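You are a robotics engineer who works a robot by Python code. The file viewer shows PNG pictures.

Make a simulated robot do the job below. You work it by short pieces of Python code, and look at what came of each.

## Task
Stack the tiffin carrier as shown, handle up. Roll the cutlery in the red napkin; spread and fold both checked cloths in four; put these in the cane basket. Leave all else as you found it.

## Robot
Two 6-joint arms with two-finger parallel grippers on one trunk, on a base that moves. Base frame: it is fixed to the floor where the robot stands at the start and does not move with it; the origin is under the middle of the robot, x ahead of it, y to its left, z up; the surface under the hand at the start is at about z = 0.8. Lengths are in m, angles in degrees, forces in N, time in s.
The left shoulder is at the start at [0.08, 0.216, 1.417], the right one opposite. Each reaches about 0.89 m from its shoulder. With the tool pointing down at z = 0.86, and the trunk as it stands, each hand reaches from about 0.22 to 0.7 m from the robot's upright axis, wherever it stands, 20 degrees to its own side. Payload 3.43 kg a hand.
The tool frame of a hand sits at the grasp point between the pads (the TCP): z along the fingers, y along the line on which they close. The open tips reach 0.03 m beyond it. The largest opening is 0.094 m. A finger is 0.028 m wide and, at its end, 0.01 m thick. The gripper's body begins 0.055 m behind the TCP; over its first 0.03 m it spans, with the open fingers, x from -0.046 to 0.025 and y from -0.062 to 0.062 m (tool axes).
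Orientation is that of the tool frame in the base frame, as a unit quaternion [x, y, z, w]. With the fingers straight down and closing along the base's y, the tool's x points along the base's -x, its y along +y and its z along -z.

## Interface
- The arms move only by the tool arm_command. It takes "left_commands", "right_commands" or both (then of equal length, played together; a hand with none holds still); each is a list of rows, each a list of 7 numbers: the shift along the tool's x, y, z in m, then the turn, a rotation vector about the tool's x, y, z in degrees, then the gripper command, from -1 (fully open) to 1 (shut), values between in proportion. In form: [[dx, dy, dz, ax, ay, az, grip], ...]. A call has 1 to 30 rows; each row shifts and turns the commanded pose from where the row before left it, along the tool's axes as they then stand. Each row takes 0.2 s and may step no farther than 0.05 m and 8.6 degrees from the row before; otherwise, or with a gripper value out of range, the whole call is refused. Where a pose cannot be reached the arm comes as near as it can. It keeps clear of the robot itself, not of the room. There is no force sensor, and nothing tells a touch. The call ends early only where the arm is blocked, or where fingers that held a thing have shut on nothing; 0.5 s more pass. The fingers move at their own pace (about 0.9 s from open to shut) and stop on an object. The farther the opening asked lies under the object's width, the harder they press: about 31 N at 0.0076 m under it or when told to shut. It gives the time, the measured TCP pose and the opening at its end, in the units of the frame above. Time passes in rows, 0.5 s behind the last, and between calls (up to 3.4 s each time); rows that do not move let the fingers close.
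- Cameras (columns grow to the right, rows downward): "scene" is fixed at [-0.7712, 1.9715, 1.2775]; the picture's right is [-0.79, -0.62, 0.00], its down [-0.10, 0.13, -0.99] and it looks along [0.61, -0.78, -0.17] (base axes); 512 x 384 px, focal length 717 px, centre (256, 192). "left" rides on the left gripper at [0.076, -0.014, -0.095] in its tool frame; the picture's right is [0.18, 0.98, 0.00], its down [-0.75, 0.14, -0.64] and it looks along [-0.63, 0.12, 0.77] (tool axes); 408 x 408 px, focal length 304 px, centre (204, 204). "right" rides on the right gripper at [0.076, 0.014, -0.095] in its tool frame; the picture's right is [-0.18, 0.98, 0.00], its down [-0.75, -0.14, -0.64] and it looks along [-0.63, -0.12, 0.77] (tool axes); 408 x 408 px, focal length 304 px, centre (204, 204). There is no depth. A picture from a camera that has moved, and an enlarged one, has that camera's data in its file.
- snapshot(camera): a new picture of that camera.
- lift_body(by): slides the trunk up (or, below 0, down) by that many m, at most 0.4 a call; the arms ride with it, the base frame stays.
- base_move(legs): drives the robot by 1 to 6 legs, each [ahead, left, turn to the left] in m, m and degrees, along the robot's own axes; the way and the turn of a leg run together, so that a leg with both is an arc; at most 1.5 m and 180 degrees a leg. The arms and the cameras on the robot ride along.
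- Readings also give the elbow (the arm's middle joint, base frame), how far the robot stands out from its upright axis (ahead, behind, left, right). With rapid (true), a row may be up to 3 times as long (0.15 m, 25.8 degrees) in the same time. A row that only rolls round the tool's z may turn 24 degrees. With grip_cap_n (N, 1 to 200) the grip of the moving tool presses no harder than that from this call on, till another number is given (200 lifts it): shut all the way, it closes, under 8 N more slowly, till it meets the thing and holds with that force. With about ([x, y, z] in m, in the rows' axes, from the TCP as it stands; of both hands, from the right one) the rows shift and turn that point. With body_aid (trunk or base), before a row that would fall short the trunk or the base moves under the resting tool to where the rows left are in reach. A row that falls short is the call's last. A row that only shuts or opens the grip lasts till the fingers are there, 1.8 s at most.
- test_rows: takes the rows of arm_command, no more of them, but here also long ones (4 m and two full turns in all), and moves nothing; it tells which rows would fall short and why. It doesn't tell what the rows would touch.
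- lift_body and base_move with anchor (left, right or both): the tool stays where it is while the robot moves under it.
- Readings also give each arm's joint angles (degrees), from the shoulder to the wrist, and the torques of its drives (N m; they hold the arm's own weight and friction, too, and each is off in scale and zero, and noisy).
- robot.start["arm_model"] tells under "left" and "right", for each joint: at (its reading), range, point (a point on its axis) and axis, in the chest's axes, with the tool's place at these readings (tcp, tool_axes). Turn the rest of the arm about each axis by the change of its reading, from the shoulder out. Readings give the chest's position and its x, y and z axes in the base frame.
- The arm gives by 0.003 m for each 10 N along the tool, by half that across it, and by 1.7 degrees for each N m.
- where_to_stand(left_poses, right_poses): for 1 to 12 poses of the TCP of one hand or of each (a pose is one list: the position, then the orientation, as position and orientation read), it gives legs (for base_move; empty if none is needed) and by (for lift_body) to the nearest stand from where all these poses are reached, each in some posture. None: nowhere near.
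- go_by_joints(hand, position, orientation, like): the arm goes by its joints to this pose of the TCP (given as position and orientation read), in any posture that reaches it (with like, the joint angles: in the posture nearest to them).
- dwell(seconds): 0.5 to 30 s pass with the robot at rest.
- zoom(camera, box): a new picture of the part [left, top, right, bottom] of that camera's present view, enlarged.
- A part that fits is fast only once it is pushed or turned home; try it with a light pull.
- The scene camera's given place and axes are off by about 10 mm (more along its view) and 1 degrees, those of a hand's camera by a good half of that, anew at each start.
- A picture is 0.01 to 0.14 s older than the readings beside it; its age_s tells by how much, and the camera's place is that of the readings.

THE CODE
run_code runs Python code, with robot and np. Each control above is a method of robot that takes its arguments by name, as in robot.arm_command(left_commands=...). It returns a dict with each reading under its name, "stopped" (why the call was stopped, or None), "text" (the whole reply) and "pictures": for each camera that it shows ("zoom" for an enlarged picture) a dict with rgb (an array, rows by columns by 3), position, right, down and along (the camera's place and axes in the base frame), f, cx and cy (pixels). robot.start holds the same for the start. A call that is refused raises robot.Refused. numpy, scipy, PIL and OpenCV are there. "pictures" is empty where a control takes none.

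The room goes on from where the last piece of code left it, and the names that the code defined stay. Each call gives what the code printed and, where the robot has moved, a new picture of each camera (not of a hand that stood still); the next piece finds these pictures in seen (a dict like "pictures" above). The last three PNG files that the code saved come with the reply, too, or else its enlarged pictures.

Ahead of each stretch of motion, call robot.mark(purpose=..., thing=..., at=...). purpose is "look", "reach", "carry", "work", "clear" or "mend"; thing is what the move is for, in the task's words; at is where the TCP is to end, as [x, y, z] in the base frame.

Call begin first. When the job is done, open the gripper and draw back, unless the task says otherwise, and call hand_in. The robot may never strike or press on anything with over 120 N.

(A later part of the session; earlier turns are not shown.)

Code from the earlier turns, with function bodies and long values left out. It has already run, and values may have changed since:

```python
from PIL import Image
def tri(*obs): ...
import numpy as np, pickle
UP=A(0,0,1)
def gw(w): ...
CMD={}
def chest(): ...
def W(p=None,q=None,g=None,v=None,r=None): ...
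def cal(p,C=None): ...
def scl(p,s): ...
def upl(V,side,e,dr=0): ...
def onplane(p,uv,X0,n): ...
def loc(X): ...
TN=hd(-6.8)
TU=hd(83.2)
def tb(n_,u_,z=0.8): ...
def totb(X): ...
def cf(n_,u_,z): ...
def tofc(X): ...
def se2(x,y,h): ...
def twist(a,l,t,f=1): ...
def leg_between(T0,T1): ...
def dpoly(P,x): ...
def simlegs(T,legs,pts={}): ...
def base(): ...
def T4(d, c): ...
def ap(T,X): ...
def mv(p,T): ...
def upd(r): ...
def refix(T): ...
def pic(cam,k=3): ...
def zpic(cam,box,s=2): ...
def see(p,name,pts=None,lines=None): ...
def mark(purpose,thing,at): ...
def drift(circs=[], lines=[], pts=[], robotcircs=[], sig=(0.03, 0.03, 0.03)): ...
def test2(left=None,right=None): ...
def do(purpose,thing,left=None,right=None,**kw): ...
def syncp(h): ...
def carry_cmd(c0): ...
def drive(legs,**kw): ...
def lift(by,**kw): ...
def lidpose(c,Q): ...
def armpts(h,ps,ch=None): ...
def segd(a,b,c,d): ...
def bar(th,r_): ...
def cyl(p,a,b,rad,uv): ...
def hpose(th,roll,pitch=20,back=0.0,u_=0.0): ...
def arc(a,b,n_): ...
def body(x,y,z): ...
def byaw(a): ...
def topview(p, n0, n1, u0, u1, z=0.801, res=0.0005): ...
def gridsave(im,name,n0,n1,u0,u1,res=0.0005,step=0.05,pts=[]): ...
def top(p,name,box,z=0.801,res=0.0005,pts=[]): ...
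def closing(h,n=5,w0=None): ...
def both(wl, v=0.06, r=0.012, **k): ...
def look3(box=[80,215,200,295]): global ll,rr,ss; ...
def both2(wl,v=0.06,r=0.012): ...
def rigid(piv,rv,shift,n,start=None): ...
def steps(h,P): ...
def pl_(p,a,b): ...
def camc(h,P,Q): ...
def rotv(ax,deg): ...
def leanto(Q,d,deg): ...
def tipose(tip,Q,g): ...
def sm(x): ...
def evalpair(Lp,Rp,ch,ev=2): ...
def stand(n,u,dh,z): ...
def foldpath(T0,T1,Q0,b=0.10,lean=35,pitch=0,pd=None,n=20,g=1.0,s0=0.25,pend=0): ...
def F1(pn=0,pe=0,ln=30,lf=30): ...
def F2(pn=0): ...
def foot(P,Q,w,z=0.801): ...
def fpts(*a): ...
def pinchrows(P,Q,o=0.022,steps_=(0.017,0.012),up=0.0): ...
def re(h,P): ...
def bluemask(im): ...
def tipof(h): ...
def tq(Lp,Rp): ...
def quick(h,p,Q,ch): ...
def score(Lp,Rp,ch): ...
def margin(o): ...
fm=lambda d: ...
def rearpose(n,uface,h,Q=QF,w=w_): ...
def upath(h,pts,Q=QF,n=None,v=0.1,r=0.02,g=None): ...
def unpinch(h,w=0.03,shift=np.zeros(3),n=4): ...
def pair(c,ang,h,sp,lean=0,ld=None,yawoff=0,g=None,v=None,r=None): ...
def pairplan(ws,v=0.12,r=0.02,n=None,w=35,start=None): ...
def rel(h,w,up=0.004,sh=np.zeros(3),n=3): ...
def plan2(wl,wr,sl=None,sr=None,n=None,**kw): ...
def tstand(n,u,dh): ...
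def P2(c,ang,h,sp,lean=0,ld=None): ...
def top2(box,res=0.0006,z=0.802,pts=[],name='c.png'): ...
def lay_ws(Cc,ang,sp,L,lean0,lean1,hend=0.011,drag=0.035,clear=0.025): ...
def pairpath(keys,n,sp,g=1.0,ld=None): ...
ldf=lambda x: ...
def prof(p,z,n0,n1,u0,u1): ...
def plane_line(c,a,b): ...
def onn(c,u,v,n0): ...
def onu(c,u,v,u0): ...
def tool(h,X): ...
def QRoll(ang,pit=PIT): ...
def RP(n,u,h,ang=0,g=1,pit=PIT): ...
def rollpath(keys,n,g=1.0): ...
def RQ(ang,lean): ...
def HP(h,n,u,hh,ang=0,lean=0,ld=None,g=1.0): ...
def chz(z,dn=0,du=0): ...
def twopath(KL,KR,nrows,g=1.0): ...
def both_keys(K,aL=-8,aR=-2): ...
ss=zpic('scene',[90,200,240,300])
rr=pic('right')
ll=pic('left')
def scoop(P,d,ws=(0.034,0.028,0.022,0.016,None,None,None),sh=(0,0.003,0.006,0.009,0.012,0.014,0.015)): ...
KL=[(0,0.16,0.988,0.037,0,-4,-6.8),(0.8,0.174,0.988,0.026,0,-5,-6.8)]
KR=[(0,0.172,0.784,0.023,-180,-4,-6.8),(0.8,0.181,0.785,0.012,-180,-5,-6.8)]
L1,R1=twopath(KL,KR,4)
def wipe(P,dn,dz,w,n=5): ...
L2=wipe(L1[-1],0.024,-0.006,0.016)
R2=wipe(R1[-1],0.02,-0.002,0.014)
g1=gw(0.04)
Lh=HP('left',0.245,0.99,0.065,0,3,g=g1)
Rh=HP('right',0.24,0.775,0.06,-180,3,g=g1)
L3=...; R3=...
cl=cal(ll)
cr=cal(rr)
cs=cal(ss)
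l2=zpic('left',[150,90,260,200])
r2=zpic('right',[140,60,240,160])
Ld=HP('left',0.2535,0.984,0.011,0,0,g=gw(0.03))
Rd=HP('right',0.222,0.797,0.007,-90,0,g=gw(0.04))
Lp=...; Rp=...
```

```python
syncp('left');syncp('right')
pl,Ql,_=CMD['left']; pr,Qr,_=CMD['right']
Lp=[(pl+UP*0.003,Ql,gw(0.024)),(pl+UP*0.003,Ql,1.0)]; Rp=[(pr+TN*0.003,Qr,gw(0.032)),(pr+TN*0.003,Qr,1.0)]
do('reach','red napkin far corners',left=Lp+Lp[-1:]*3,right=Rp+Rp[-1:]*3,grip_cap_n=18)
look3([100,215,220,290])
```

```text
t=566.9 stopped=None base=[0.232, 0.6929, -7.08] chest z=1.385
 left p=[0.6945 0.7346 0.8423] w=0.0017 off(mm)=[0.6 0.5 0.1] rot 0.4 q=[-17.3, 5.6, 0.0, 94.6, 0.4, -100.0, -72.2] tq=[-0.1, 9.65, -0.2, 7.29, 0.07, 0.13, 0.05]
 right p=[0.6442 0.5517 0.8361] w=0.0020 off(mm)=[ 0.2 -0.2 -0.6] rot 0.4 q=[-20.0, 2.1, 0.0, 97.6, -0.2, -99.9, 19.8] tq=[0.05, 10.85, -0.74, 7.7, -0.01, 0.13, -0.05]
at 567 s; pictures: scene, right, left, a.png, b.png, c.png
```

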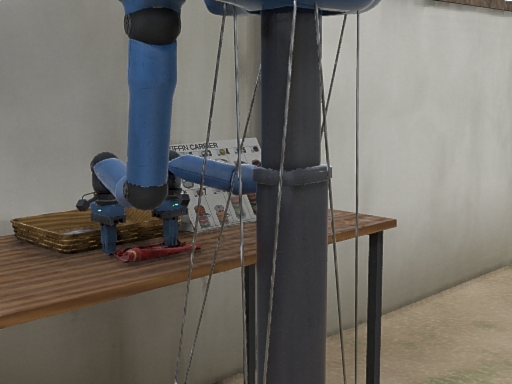

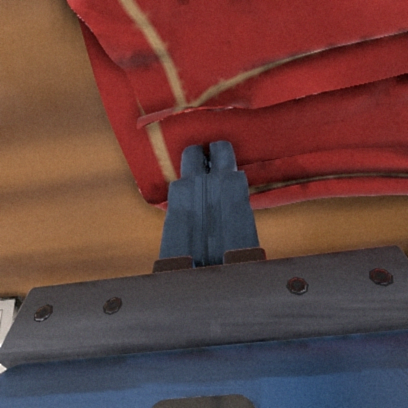

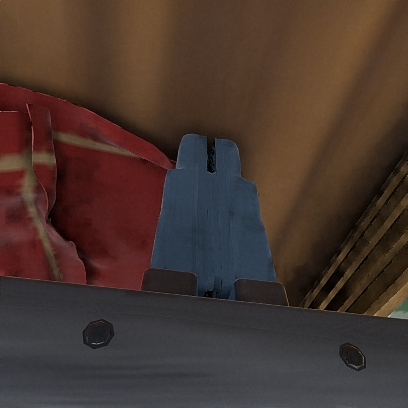

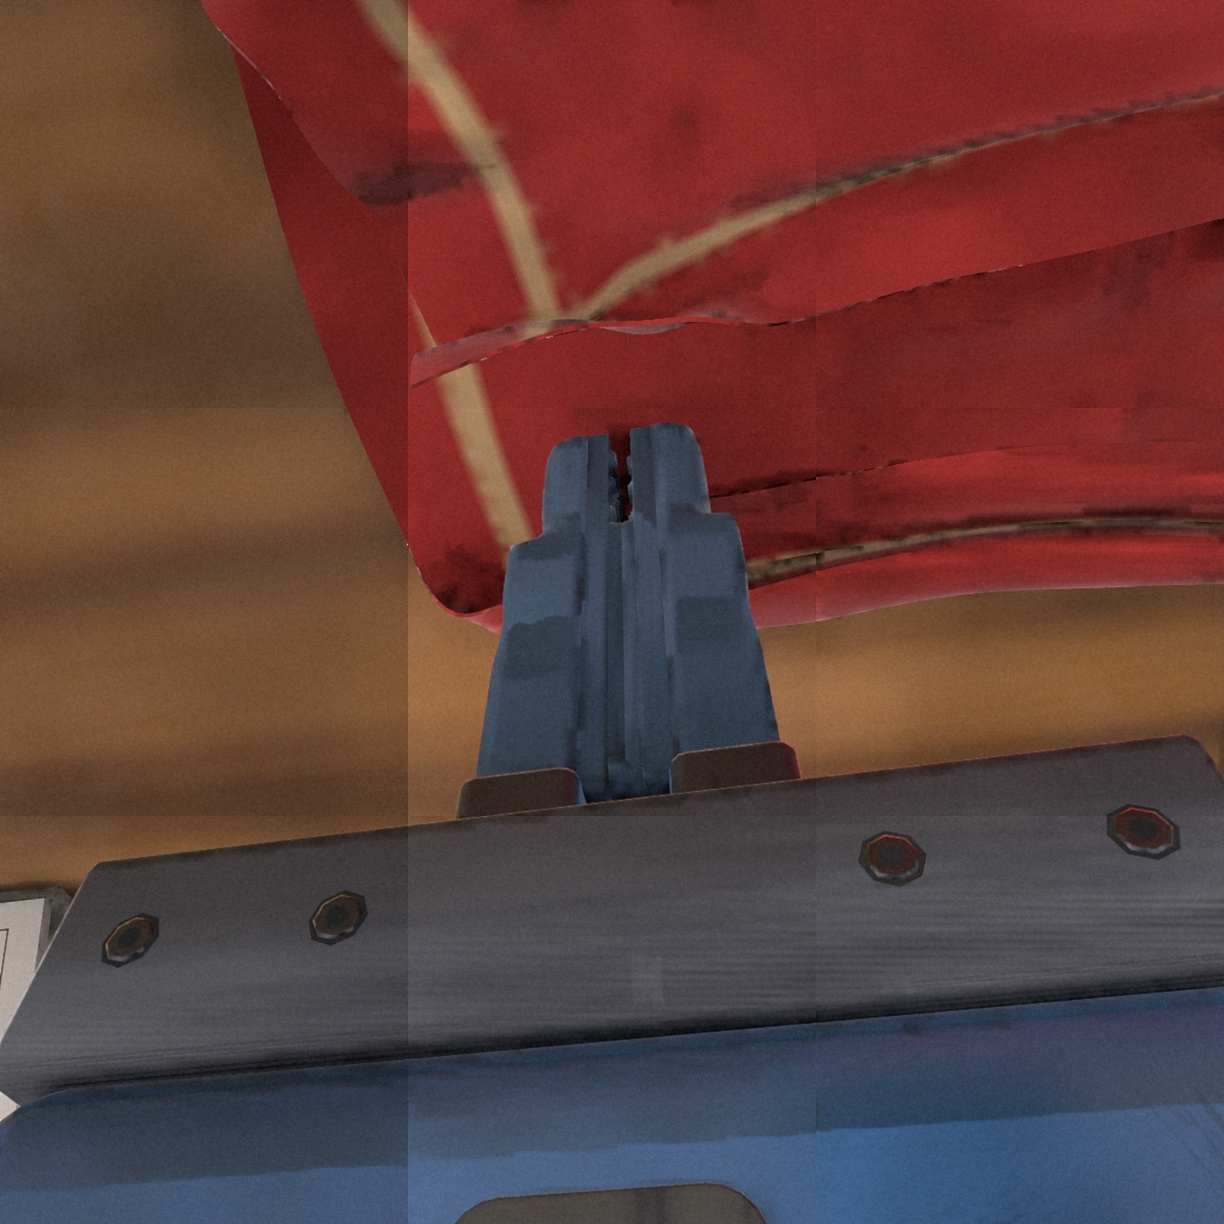

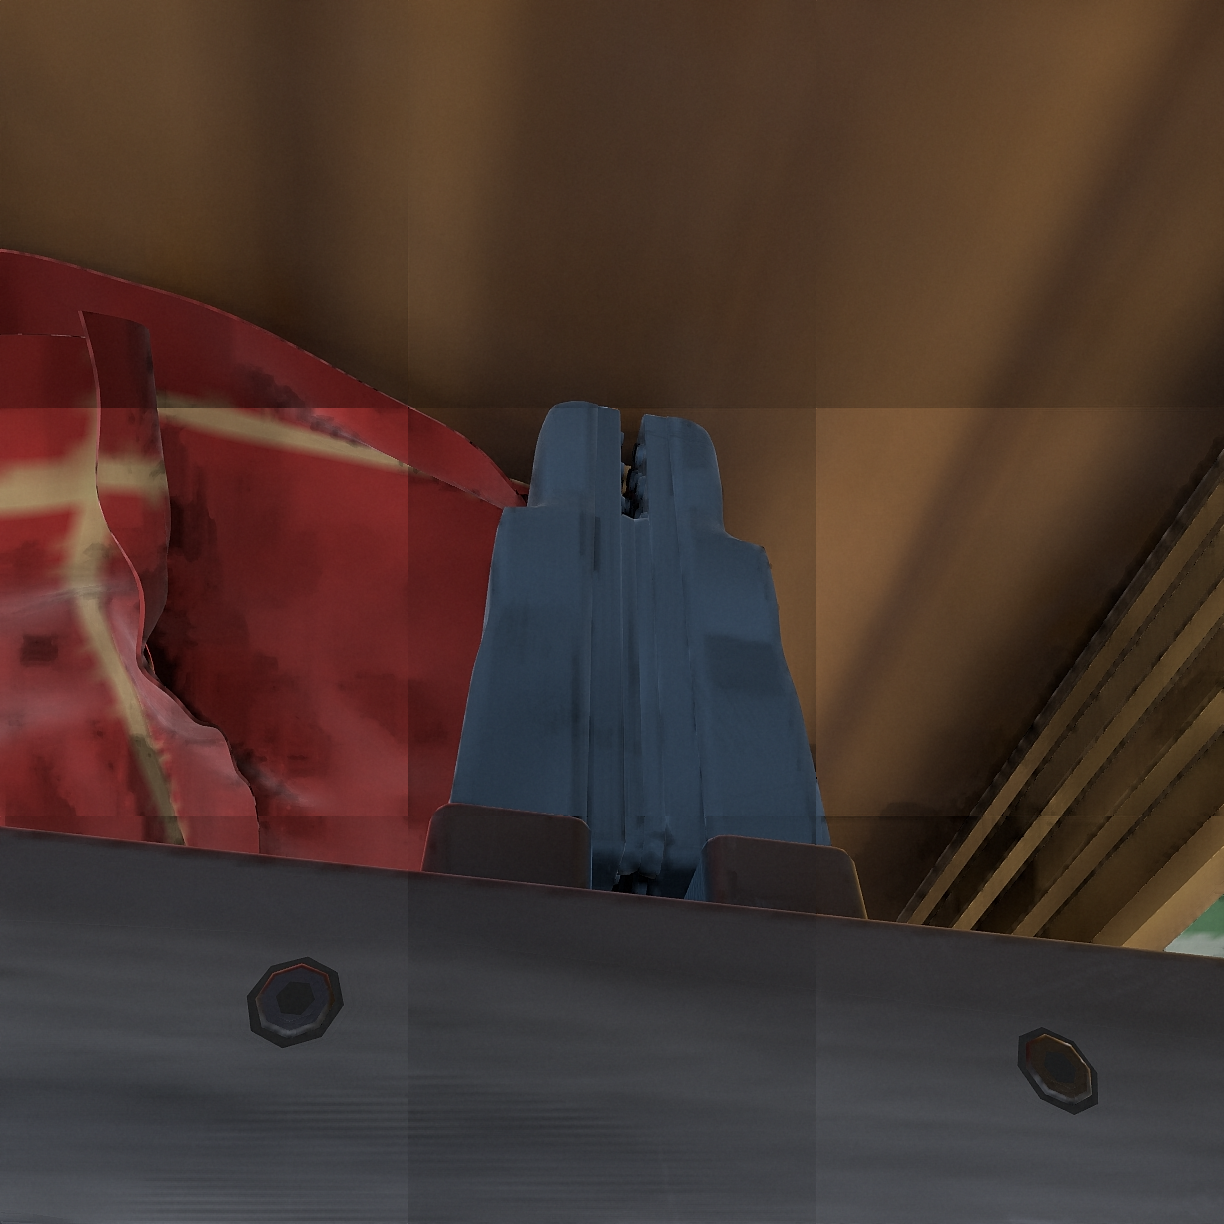

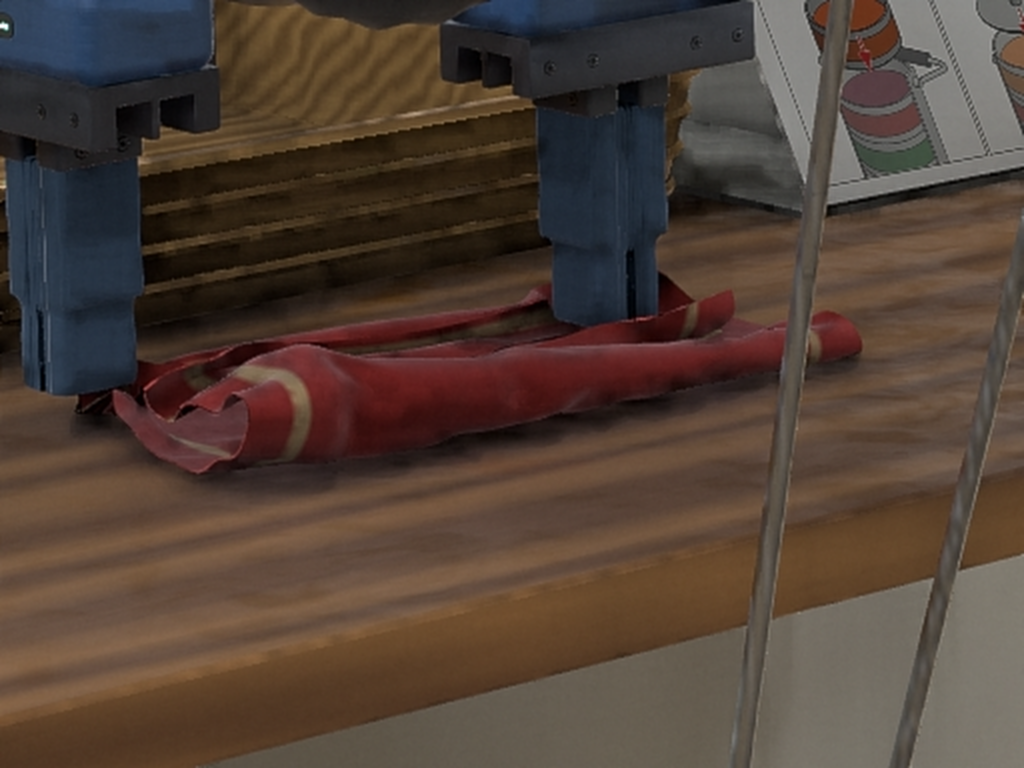

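```python
tl=totb(tipof('left')); tr=totb(tipof('right')); print(tl,tr)
KL=[(0,tl[0],tl[1],tl[2]-0.8,0,0,-6.8),(0.8,0.248,0.984,0.045,0,3,-6.8),(1.6,0.218,0.984,0.078,0,8,-6.8),(2.2,0.19,0.984,0.088,0,10,-6.8)]
KR=[(0,tr[0],tr[1],tr[2]-0.8,-90,0,-6.8),(0.8,0.228,0.795,0.046,-90,3,-6.8),(1.6,0.207,0.793,0.085,-90,8,-6.8),(2.2,0.18,0.792,0.097,-90,10,-6.8)]
Lp,Rp=twopath(KL,KR,11)
print(steps('left',Lp),evalpair(Lp,Rp,chest()))
do('work','roll the cutlery in the red napkin',left=Lp,right=Rp)
look3([100,205,220,285])
```

```text
[0.2527 0.9841 0.8122] [0.2247 0.7973 0.8067]
(np.float64(0.012963227307383751), np.float64(1.392299107142857)) ({'left': (0.0, 0), 'right': (0.0, 6)}, 'arm gap 0.189 hand gap 0.189', 'q6min', [-106, -107], 'q4max', [122, 124], 'q4min', [96, 100])
t=569.6 stopped=None base=[0.2319, 0.6929, -7.08] chest z=1.385
 left p=[0.6266 0.7427 0.9182] w=0.0017 off(mm)=[0.1 0.7 0.7] rot 0.3 q=[-23.6, -7.3, 0.0, 122.0, -4.0, -105.4, -67.4] tq=[0.6, 6.17, -0.15, 7.07, -0.03, 0.25, 0.01]
 right p=[0.5938 0.5526 0.9269] w=0.0020 off(mm)=[0.  0.  0.4] rot 0.4 q=[-24.7, -7.7, 0.0, 124.1, -4.3, -107.6, 22.7] tq=[0.11, 7.19, -0.57, 6.98, -0.18, 0.17, -0.01]
at 570 s; pictures: scene, right, left, a.png, b.png, c.png
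```

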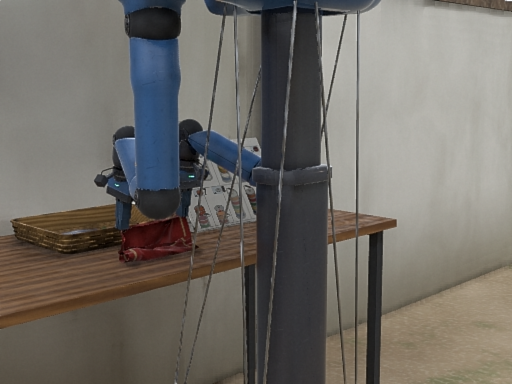

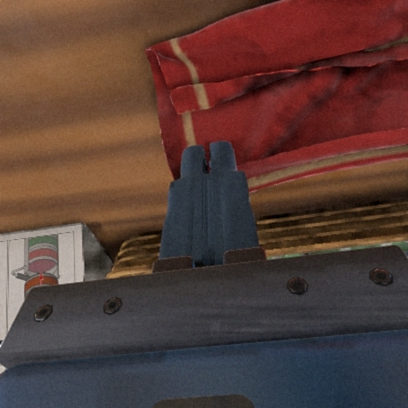

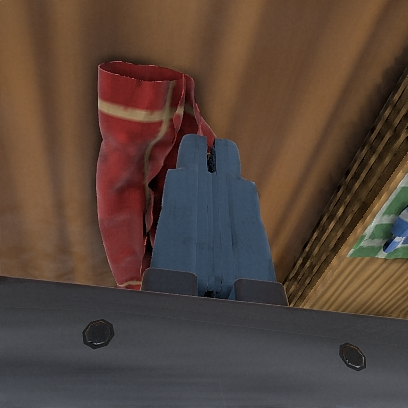

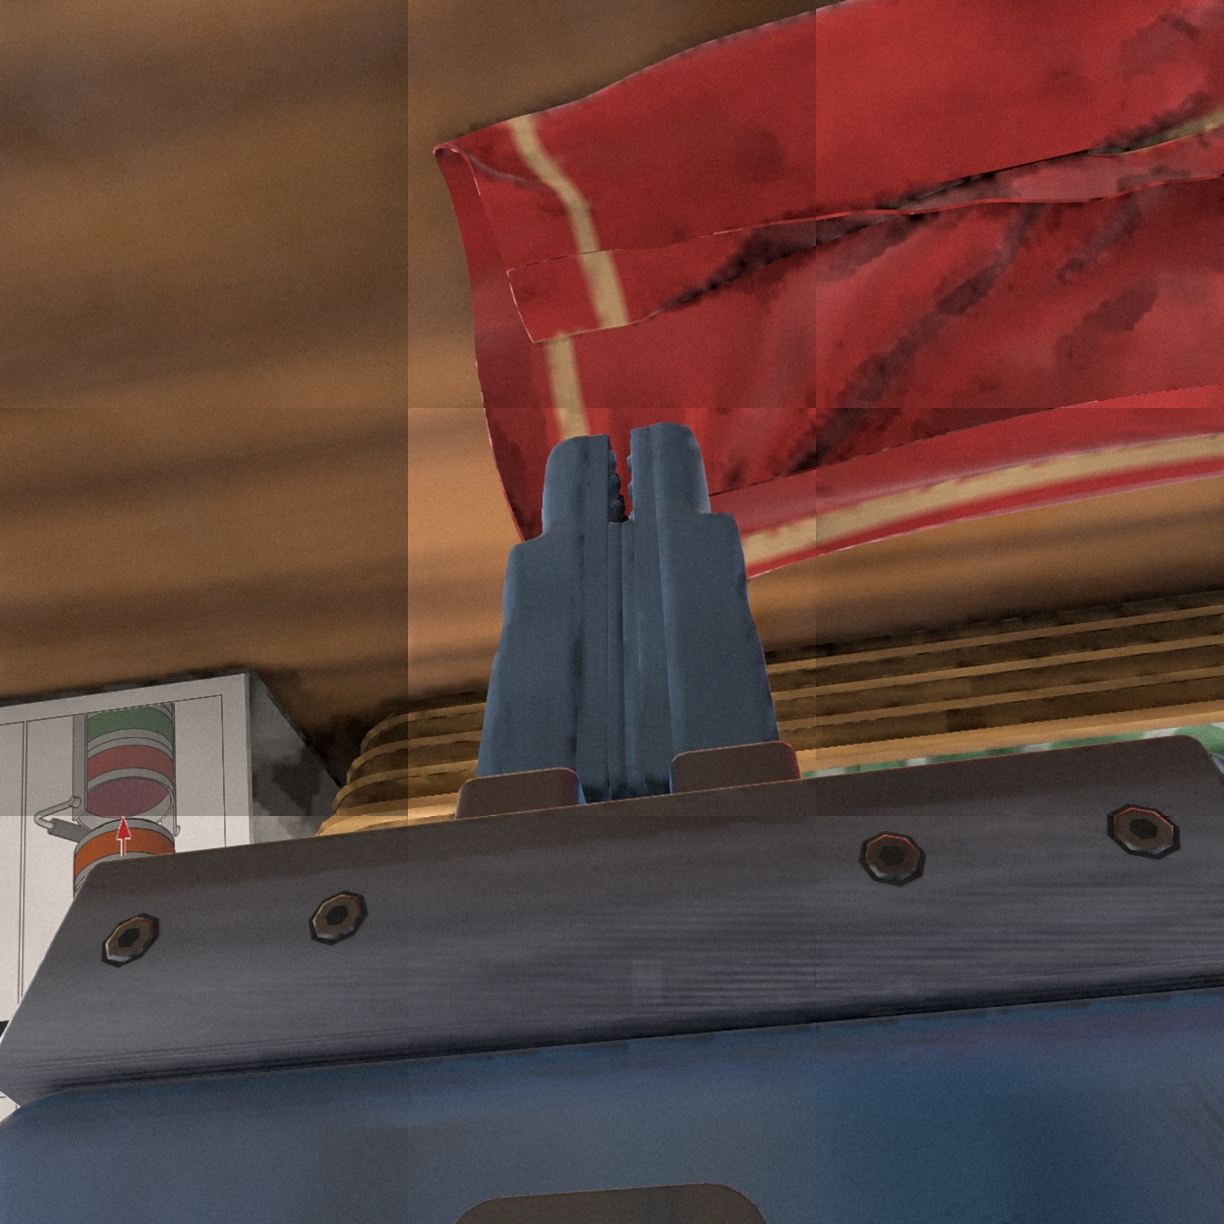

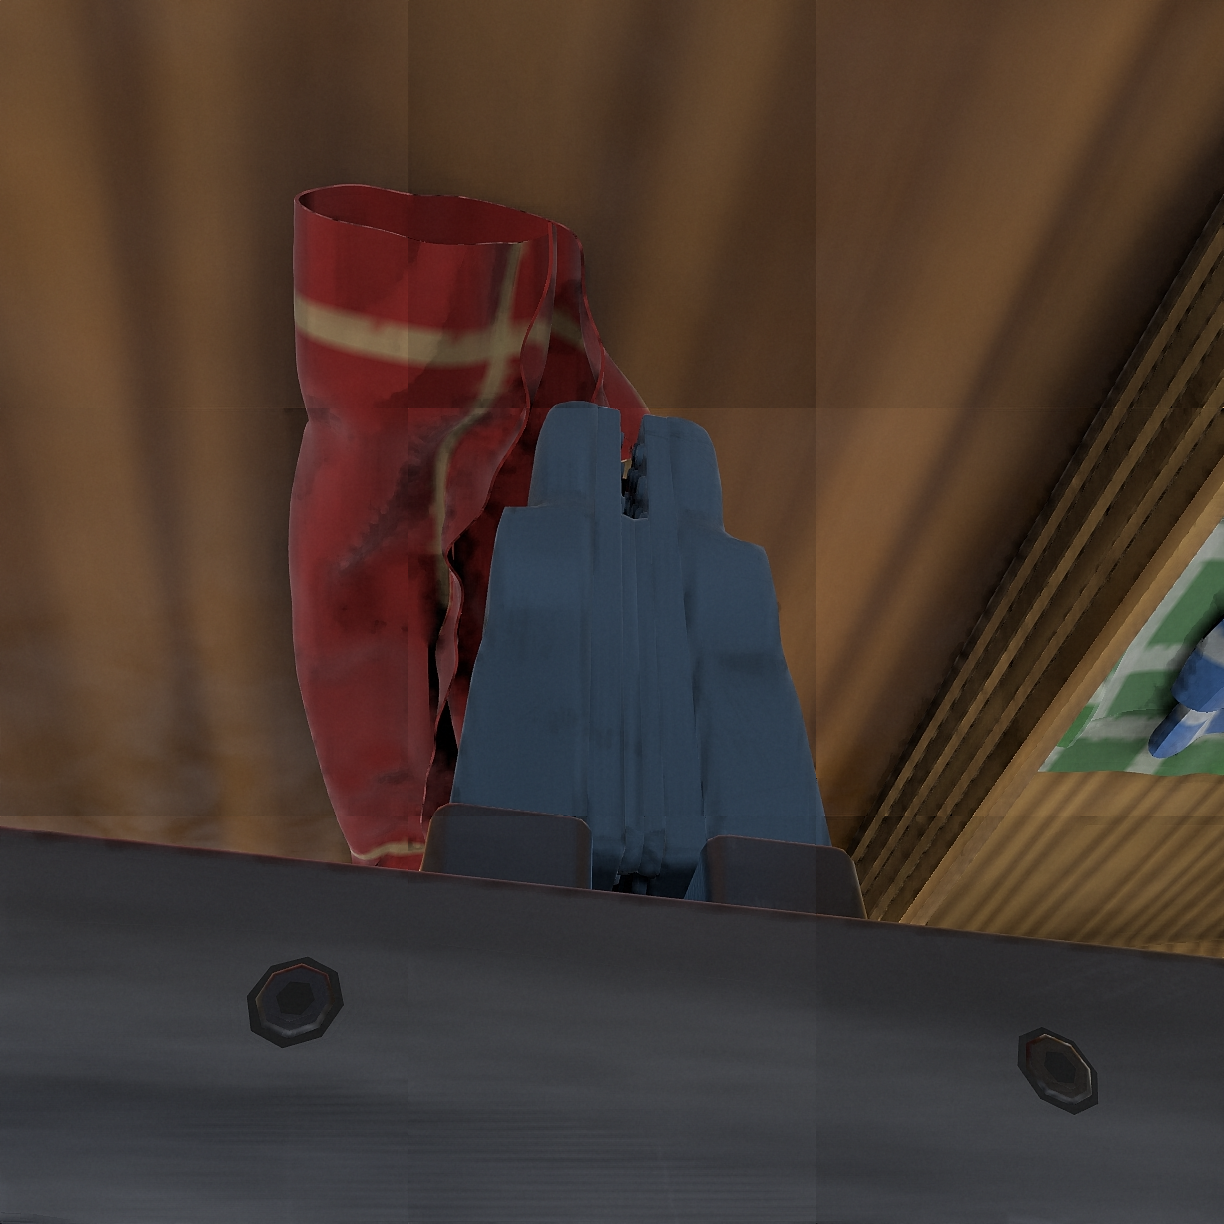

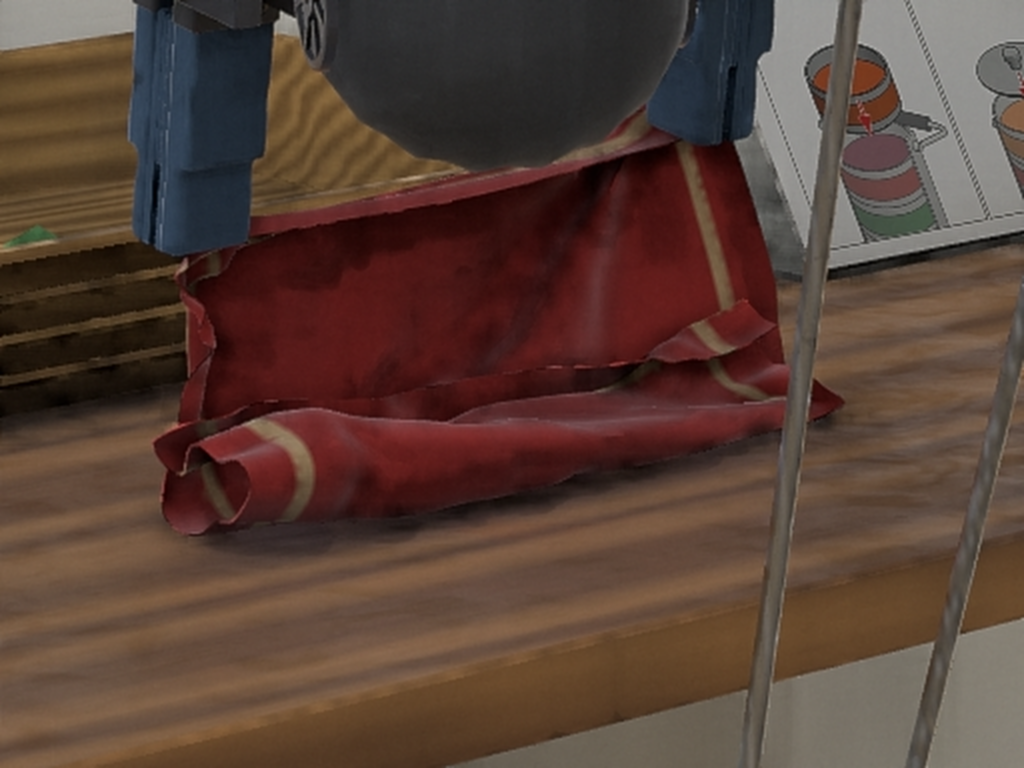

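```python
KL=[(0,0.19,0.984,0.088,0,10,-6.8),(0.8,0.155,0.984,0.079,0,10,-6.8),(1.6,0.127,0.984,0.05,0,7,-6.8),(2.4,0.119,0.984,0.018,0,4,-6.8)]
KR=[(0,0.18,0.792,0.097,-90,10,-6.8),(0.8,0.14,0.793,0.087,-90,10,-6.8),(1.6,0.108,0.794,0.052,-90,7,-6.8),(2.4,0.10,0.794,0.012,-90,4,-6.8)]
Lp,Rp=twopath(KL,KR,13)
print(steps('left',Lp),evalpair(Lp,Rp,chest()))
do('work','roll the cutlery in the red napkin',left=Lp,right=Rp)
look3([110,215,230,290])
```

```text
(np.float64(0.009965847139800614), np.float64(0.9053254437869808)) ({'left': (0.0, 10), 'right': (0.0, 12)}, 'arm gap 0.191 hand gap 0.191', 'q6min', [-105, -107], 'q4max', [125, 128], 'q4min', [117, 118])
t=572.8 stopped=None base=[0.232, 0.6928, -7.08] chest z=1.385
 left p=[0.559  0.7504 0.848 ] w=0.0017 off(mm)=[-0.1  0.3  0.1] rot 0.2 q=[-28.2, -16.3, 0.0, 117.6, -2.1, -97.5, -61.8] tq=[0.01, 2.7, -0.23, 7.53, 0.0, 0.23, 0.05]
 right p=[0.5176 0.5632 0.842 ] w=0.0020 off(mm)=[-0.1 -0.5  0.1] rot 0.2 q=[-30.6, -18.6, 0.0, 118.3, -2.1, -96.2, 29.9] tq=[-0.34, 3.11, -0.83, 7.69, -0.17, 0.1, 0.01]
at 573 s; pictures: scene, right, left, a.png, b.png, c.png
```

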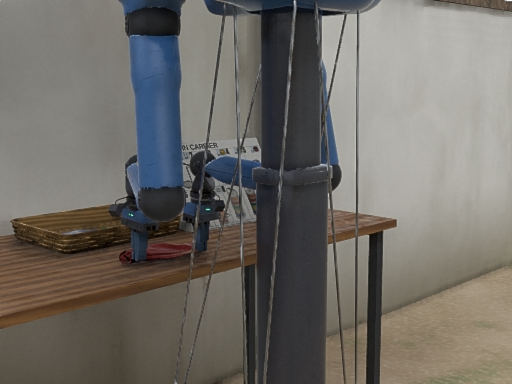

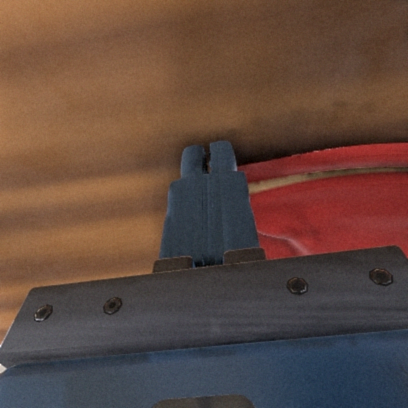

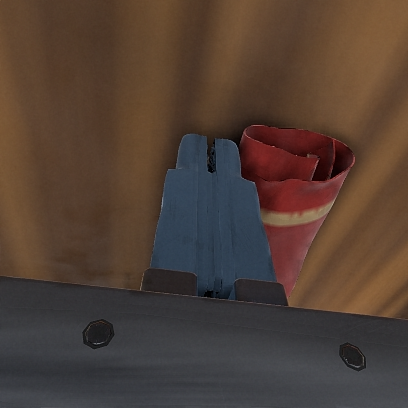

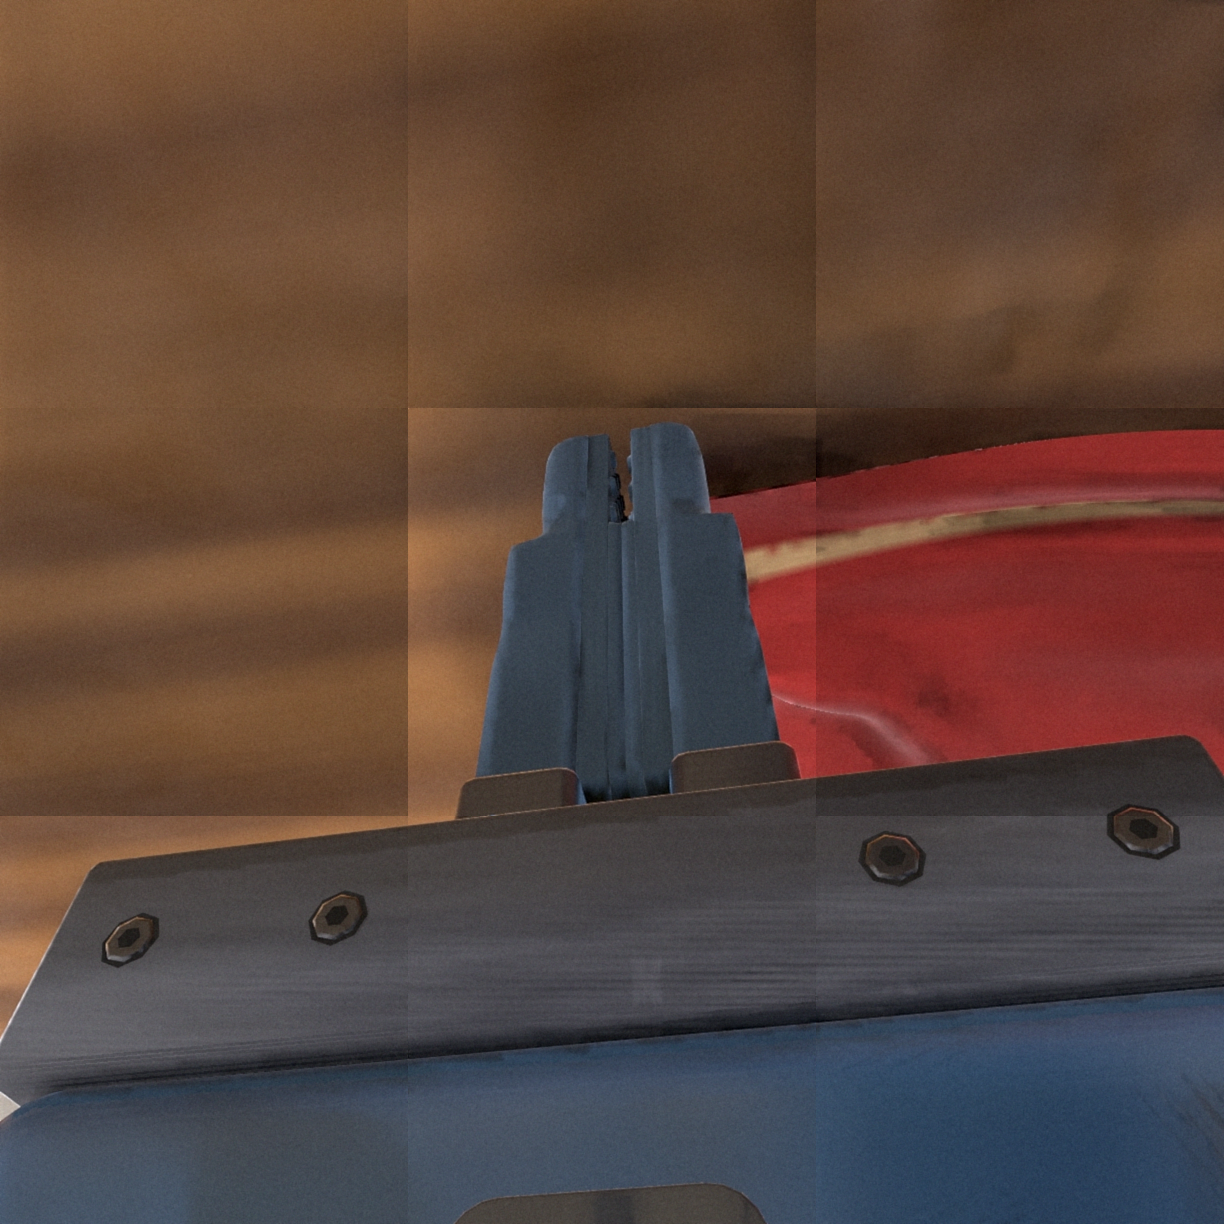

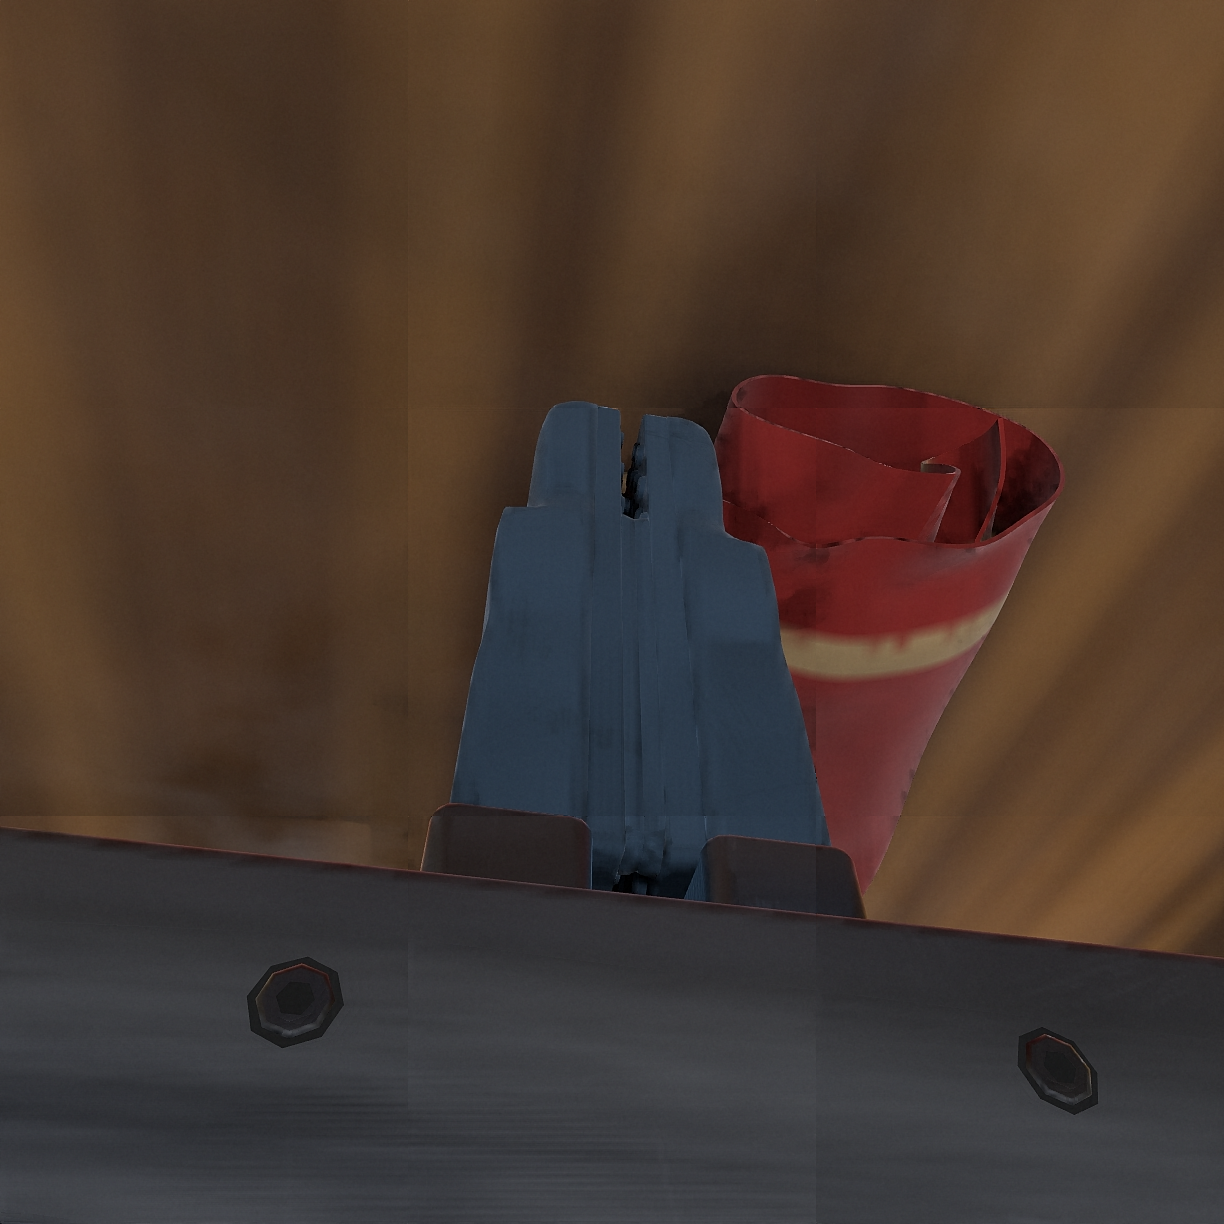

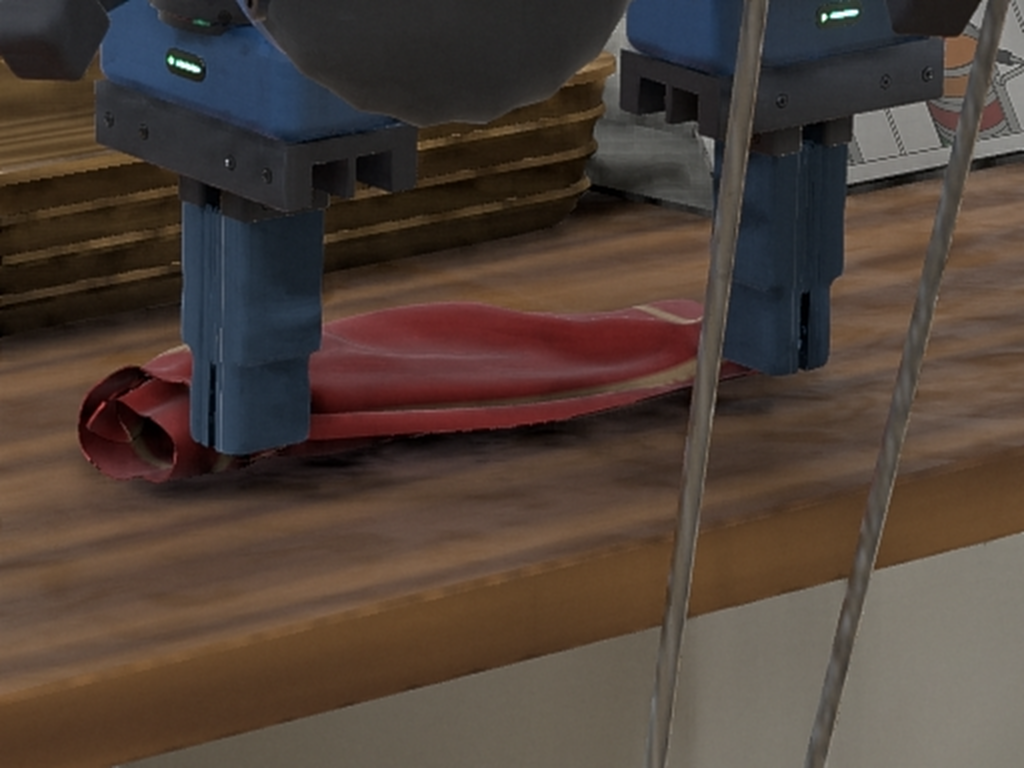

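```python
KL=[(0,0.119,0.984,0.018,0,4,-6.8),(0.6,0.121,0.984,0.008,0,2,-6.8)]
KR=[(0,0.10,0.794,0.012,-90,4,-6.8),(0.6,0.108,0.794,0.005,-90,2,-6.8)]
L1,R1=twopath(KL,KR,3)
L2=[(L1[-1][0]-TN*0.002*k+UP*0.0005*k,L1[-1][1],gw(0.016)) for k in range(1,5)]
R2=[(R1[-1][0]+UP*0.0005*k,R1[-1][1],gw(0.02)) for k in range(1,5)]
g2=gw(0.08)
Lh=HP('left',0.152,1.012,0.07,0,4,g=g2); Rh=HP('right',0.147,0.748,0.07,0,4,g=g2)
L3,R3=plan2([W(L2[-1][0]+UP*0.035-TN*0.006+TU*0.006,None,gw(0.02),v=0.1),W(*Lh)],[W(R2[-1][0]+UP*0.035-TN*0.008,None,gw(0.024),v=0.1),W(*Rh)],sl=L2[-1],sr=R2[-1],v=0.2,r=0.02)
Lp,Rp=L1+L2+L3,R1+R2+R3
print(len(Lp),steps('left',Lp),steps('right',Rp),evalpair(Lp,Rp,chest()))
do('work','roll the cutlery in the red napkin',left=Lp,right=Rp)
look3([110,215,230,290])
```

```text
23 (np.float64(0.00994590554028331), np.float64(0.6666666666666673)) (np.float64(0.016950361790879574), np.float64(7.108409175331232)) ({'left': (0.0, 14), 'right': (0.0, 20)}, 'arm gap 0.190 hand gap 0.190', 'q6min', [-108, -107], 'q4max', [123, 124], 'q4min', [115, 115])
t=578.0 stopped=None base=[0.232, 0.6929, -7.08] chest z=1.385
 left p=[0.595 0.775 0.9  ] w=0.0809 off(mm)=[-0.1  1.   0.1] rot 0.2 q=[-19.5, -11.9, 0.0, 123.4, -1.4, -107.5, -70.7] tq=[0.32, 4.39, -0.28, 6.9, 0.12, 0.24, 0.05]
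 right p=[0.5599 0.5126 0.8997] w=0.0813 off(mm)=[ 1.   0.2 -0.2] rot 0.2 q=[-16.7, -12.6, 0.0, 124.0, -1.2, -107.8, -74.0] tq=[-0.03, 5.2, -0.83, 7.57, -0.04, 0.34, -0.06]
at 578 s; pictures: scene, right, left, a.png, b.png, c.png
```

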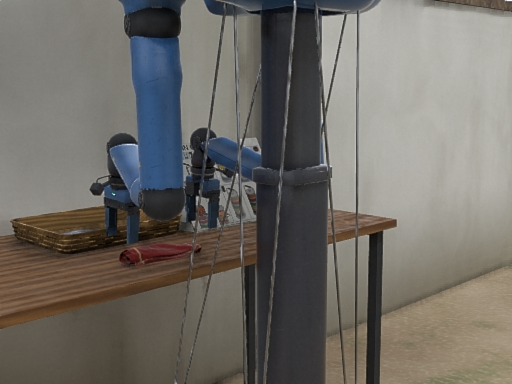

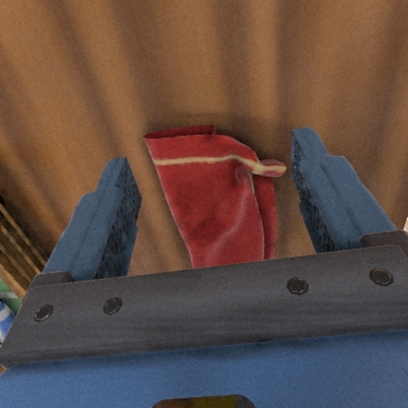

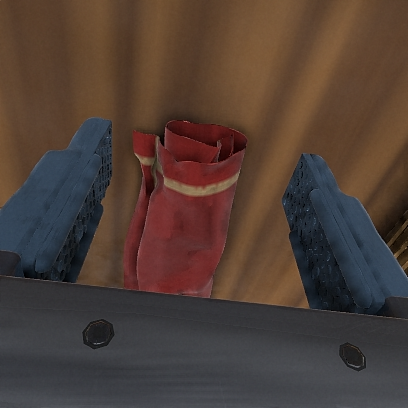

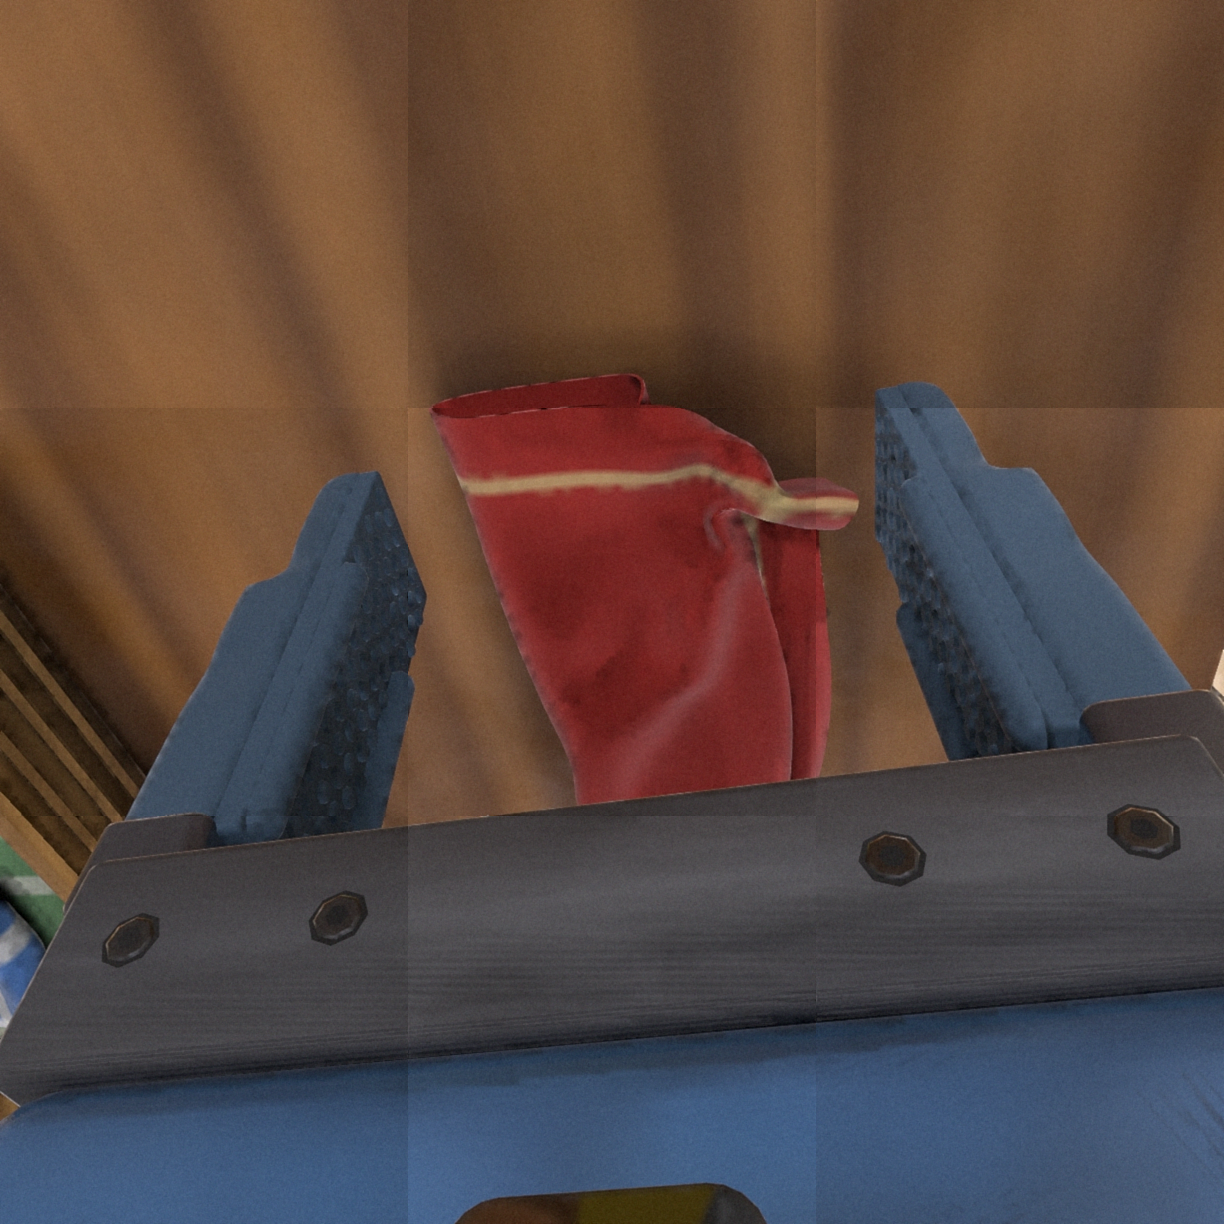

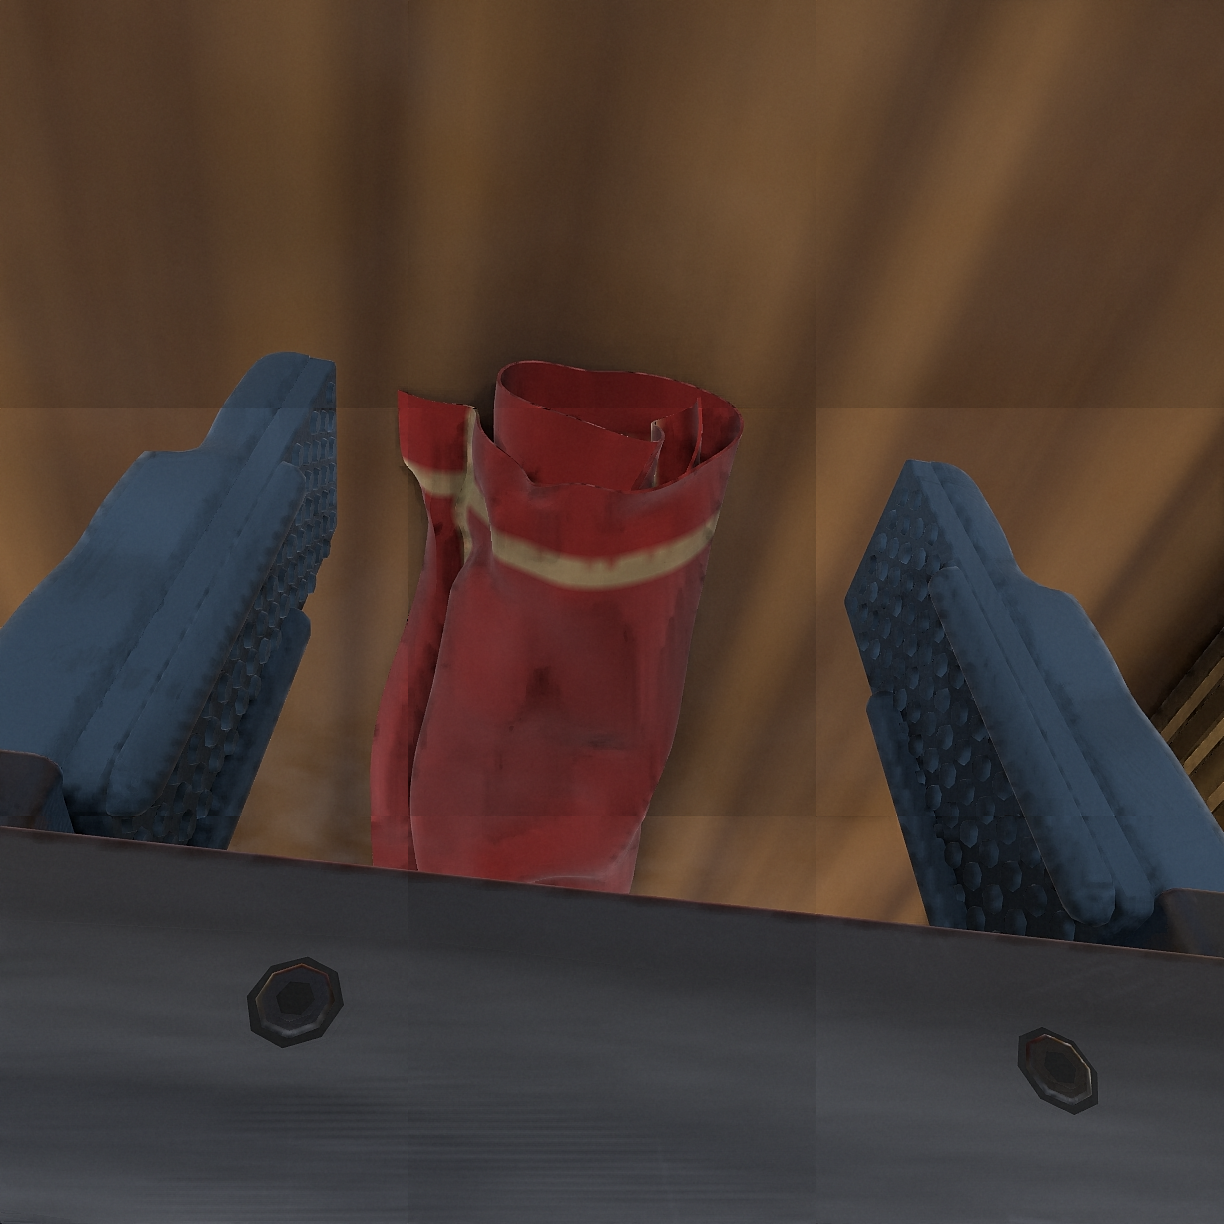

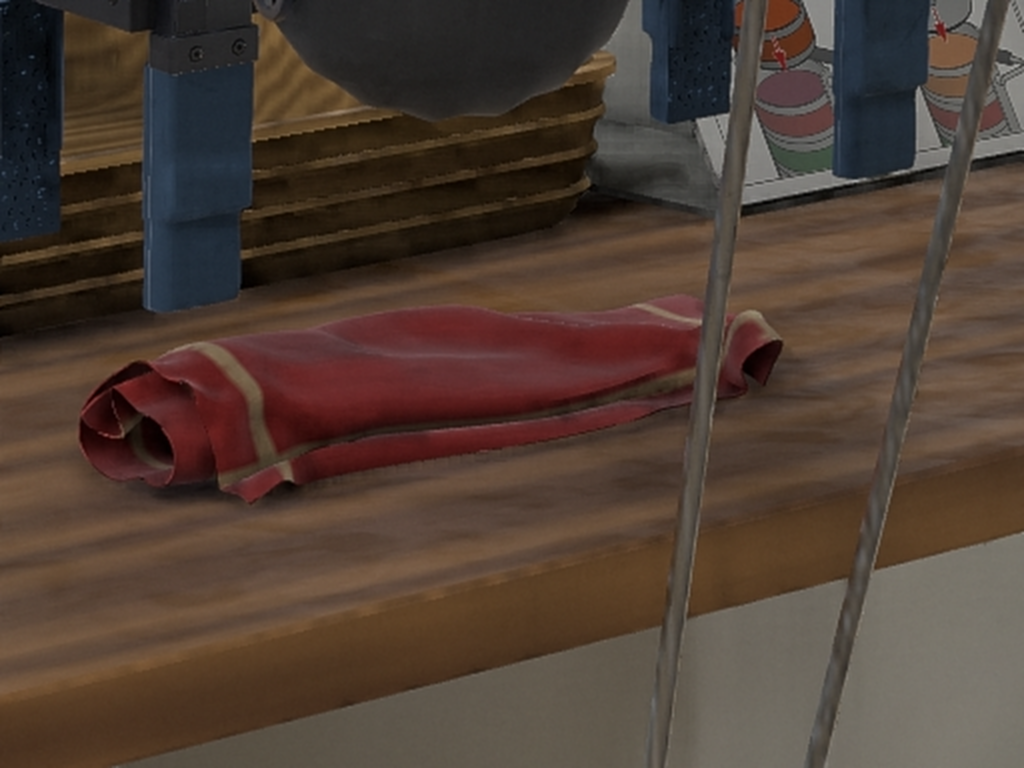

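```python
cl=cal(ll);cr=cal(rr);cs=cal(ss)
for nm,obs in [('L tail corner',[(cs,250,503),(cl,398,390)]),('L inner near',[(cs,175,455),(cl,497,380)]),('L far',[(cs,80,425),(cl,743,425)]),('L top',[(cs,150,362),(cl,640,490)]),('L stripe top',[(cs,205,345),(cl,620,572)]),('R tab',[(cs,780,342),(cr,857,505)]),('R far',[(cs,680,296),(cr,432,410)]),('R stripe far',[(cs,640,305),(cr,465,487)])]:
    X,e=tri(*obs); print(nm,totb(X),np.round(e,4))
top(ll,'t1.png',(0.08,0.22,0.89,1.04),z=0.815,res=0.00025); top(rr,'t2.png',(0.08,0.22,0.73,0.88),z=0.812,res=0.00025)
Image.fromarray(np.hstack([np.array(Image.open('t1.png')),np.array(Image.open('t2.png'))])).save('d.png')
l2=zpic('left',[125,100,265,210]); see(l2,'b.png'); r2=zpic('right',[135,110,295,200]); see(r2,'a.png'); Image.open('d.png').save('d.png')
```

```text
L tail corner [0.1138 0.9912 0.8018] [0.0012 0.0012]
L inner near [0.1343 1.0032 0.815 ] [0.0012 0.0012]
L far [0.1872 1.0004 0.8144] [0.0015 0.0015]
L top [0.1629 0.993  0.8362] [0.0003 0.0003]
L stripe top [0.1623 0.9735 0.8381] [0.0007 0.0007]
R tab [0.1045 0.7905 0.8175] [0.001 0.001]
R far [0.1998 0.7537 0.8116] [0.0001 0.0001]
R stripe far [0.197  0.774  0.8127] [0.0007 0.0007]
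at 578 s; pictures: b.png, a.png, d.png
```

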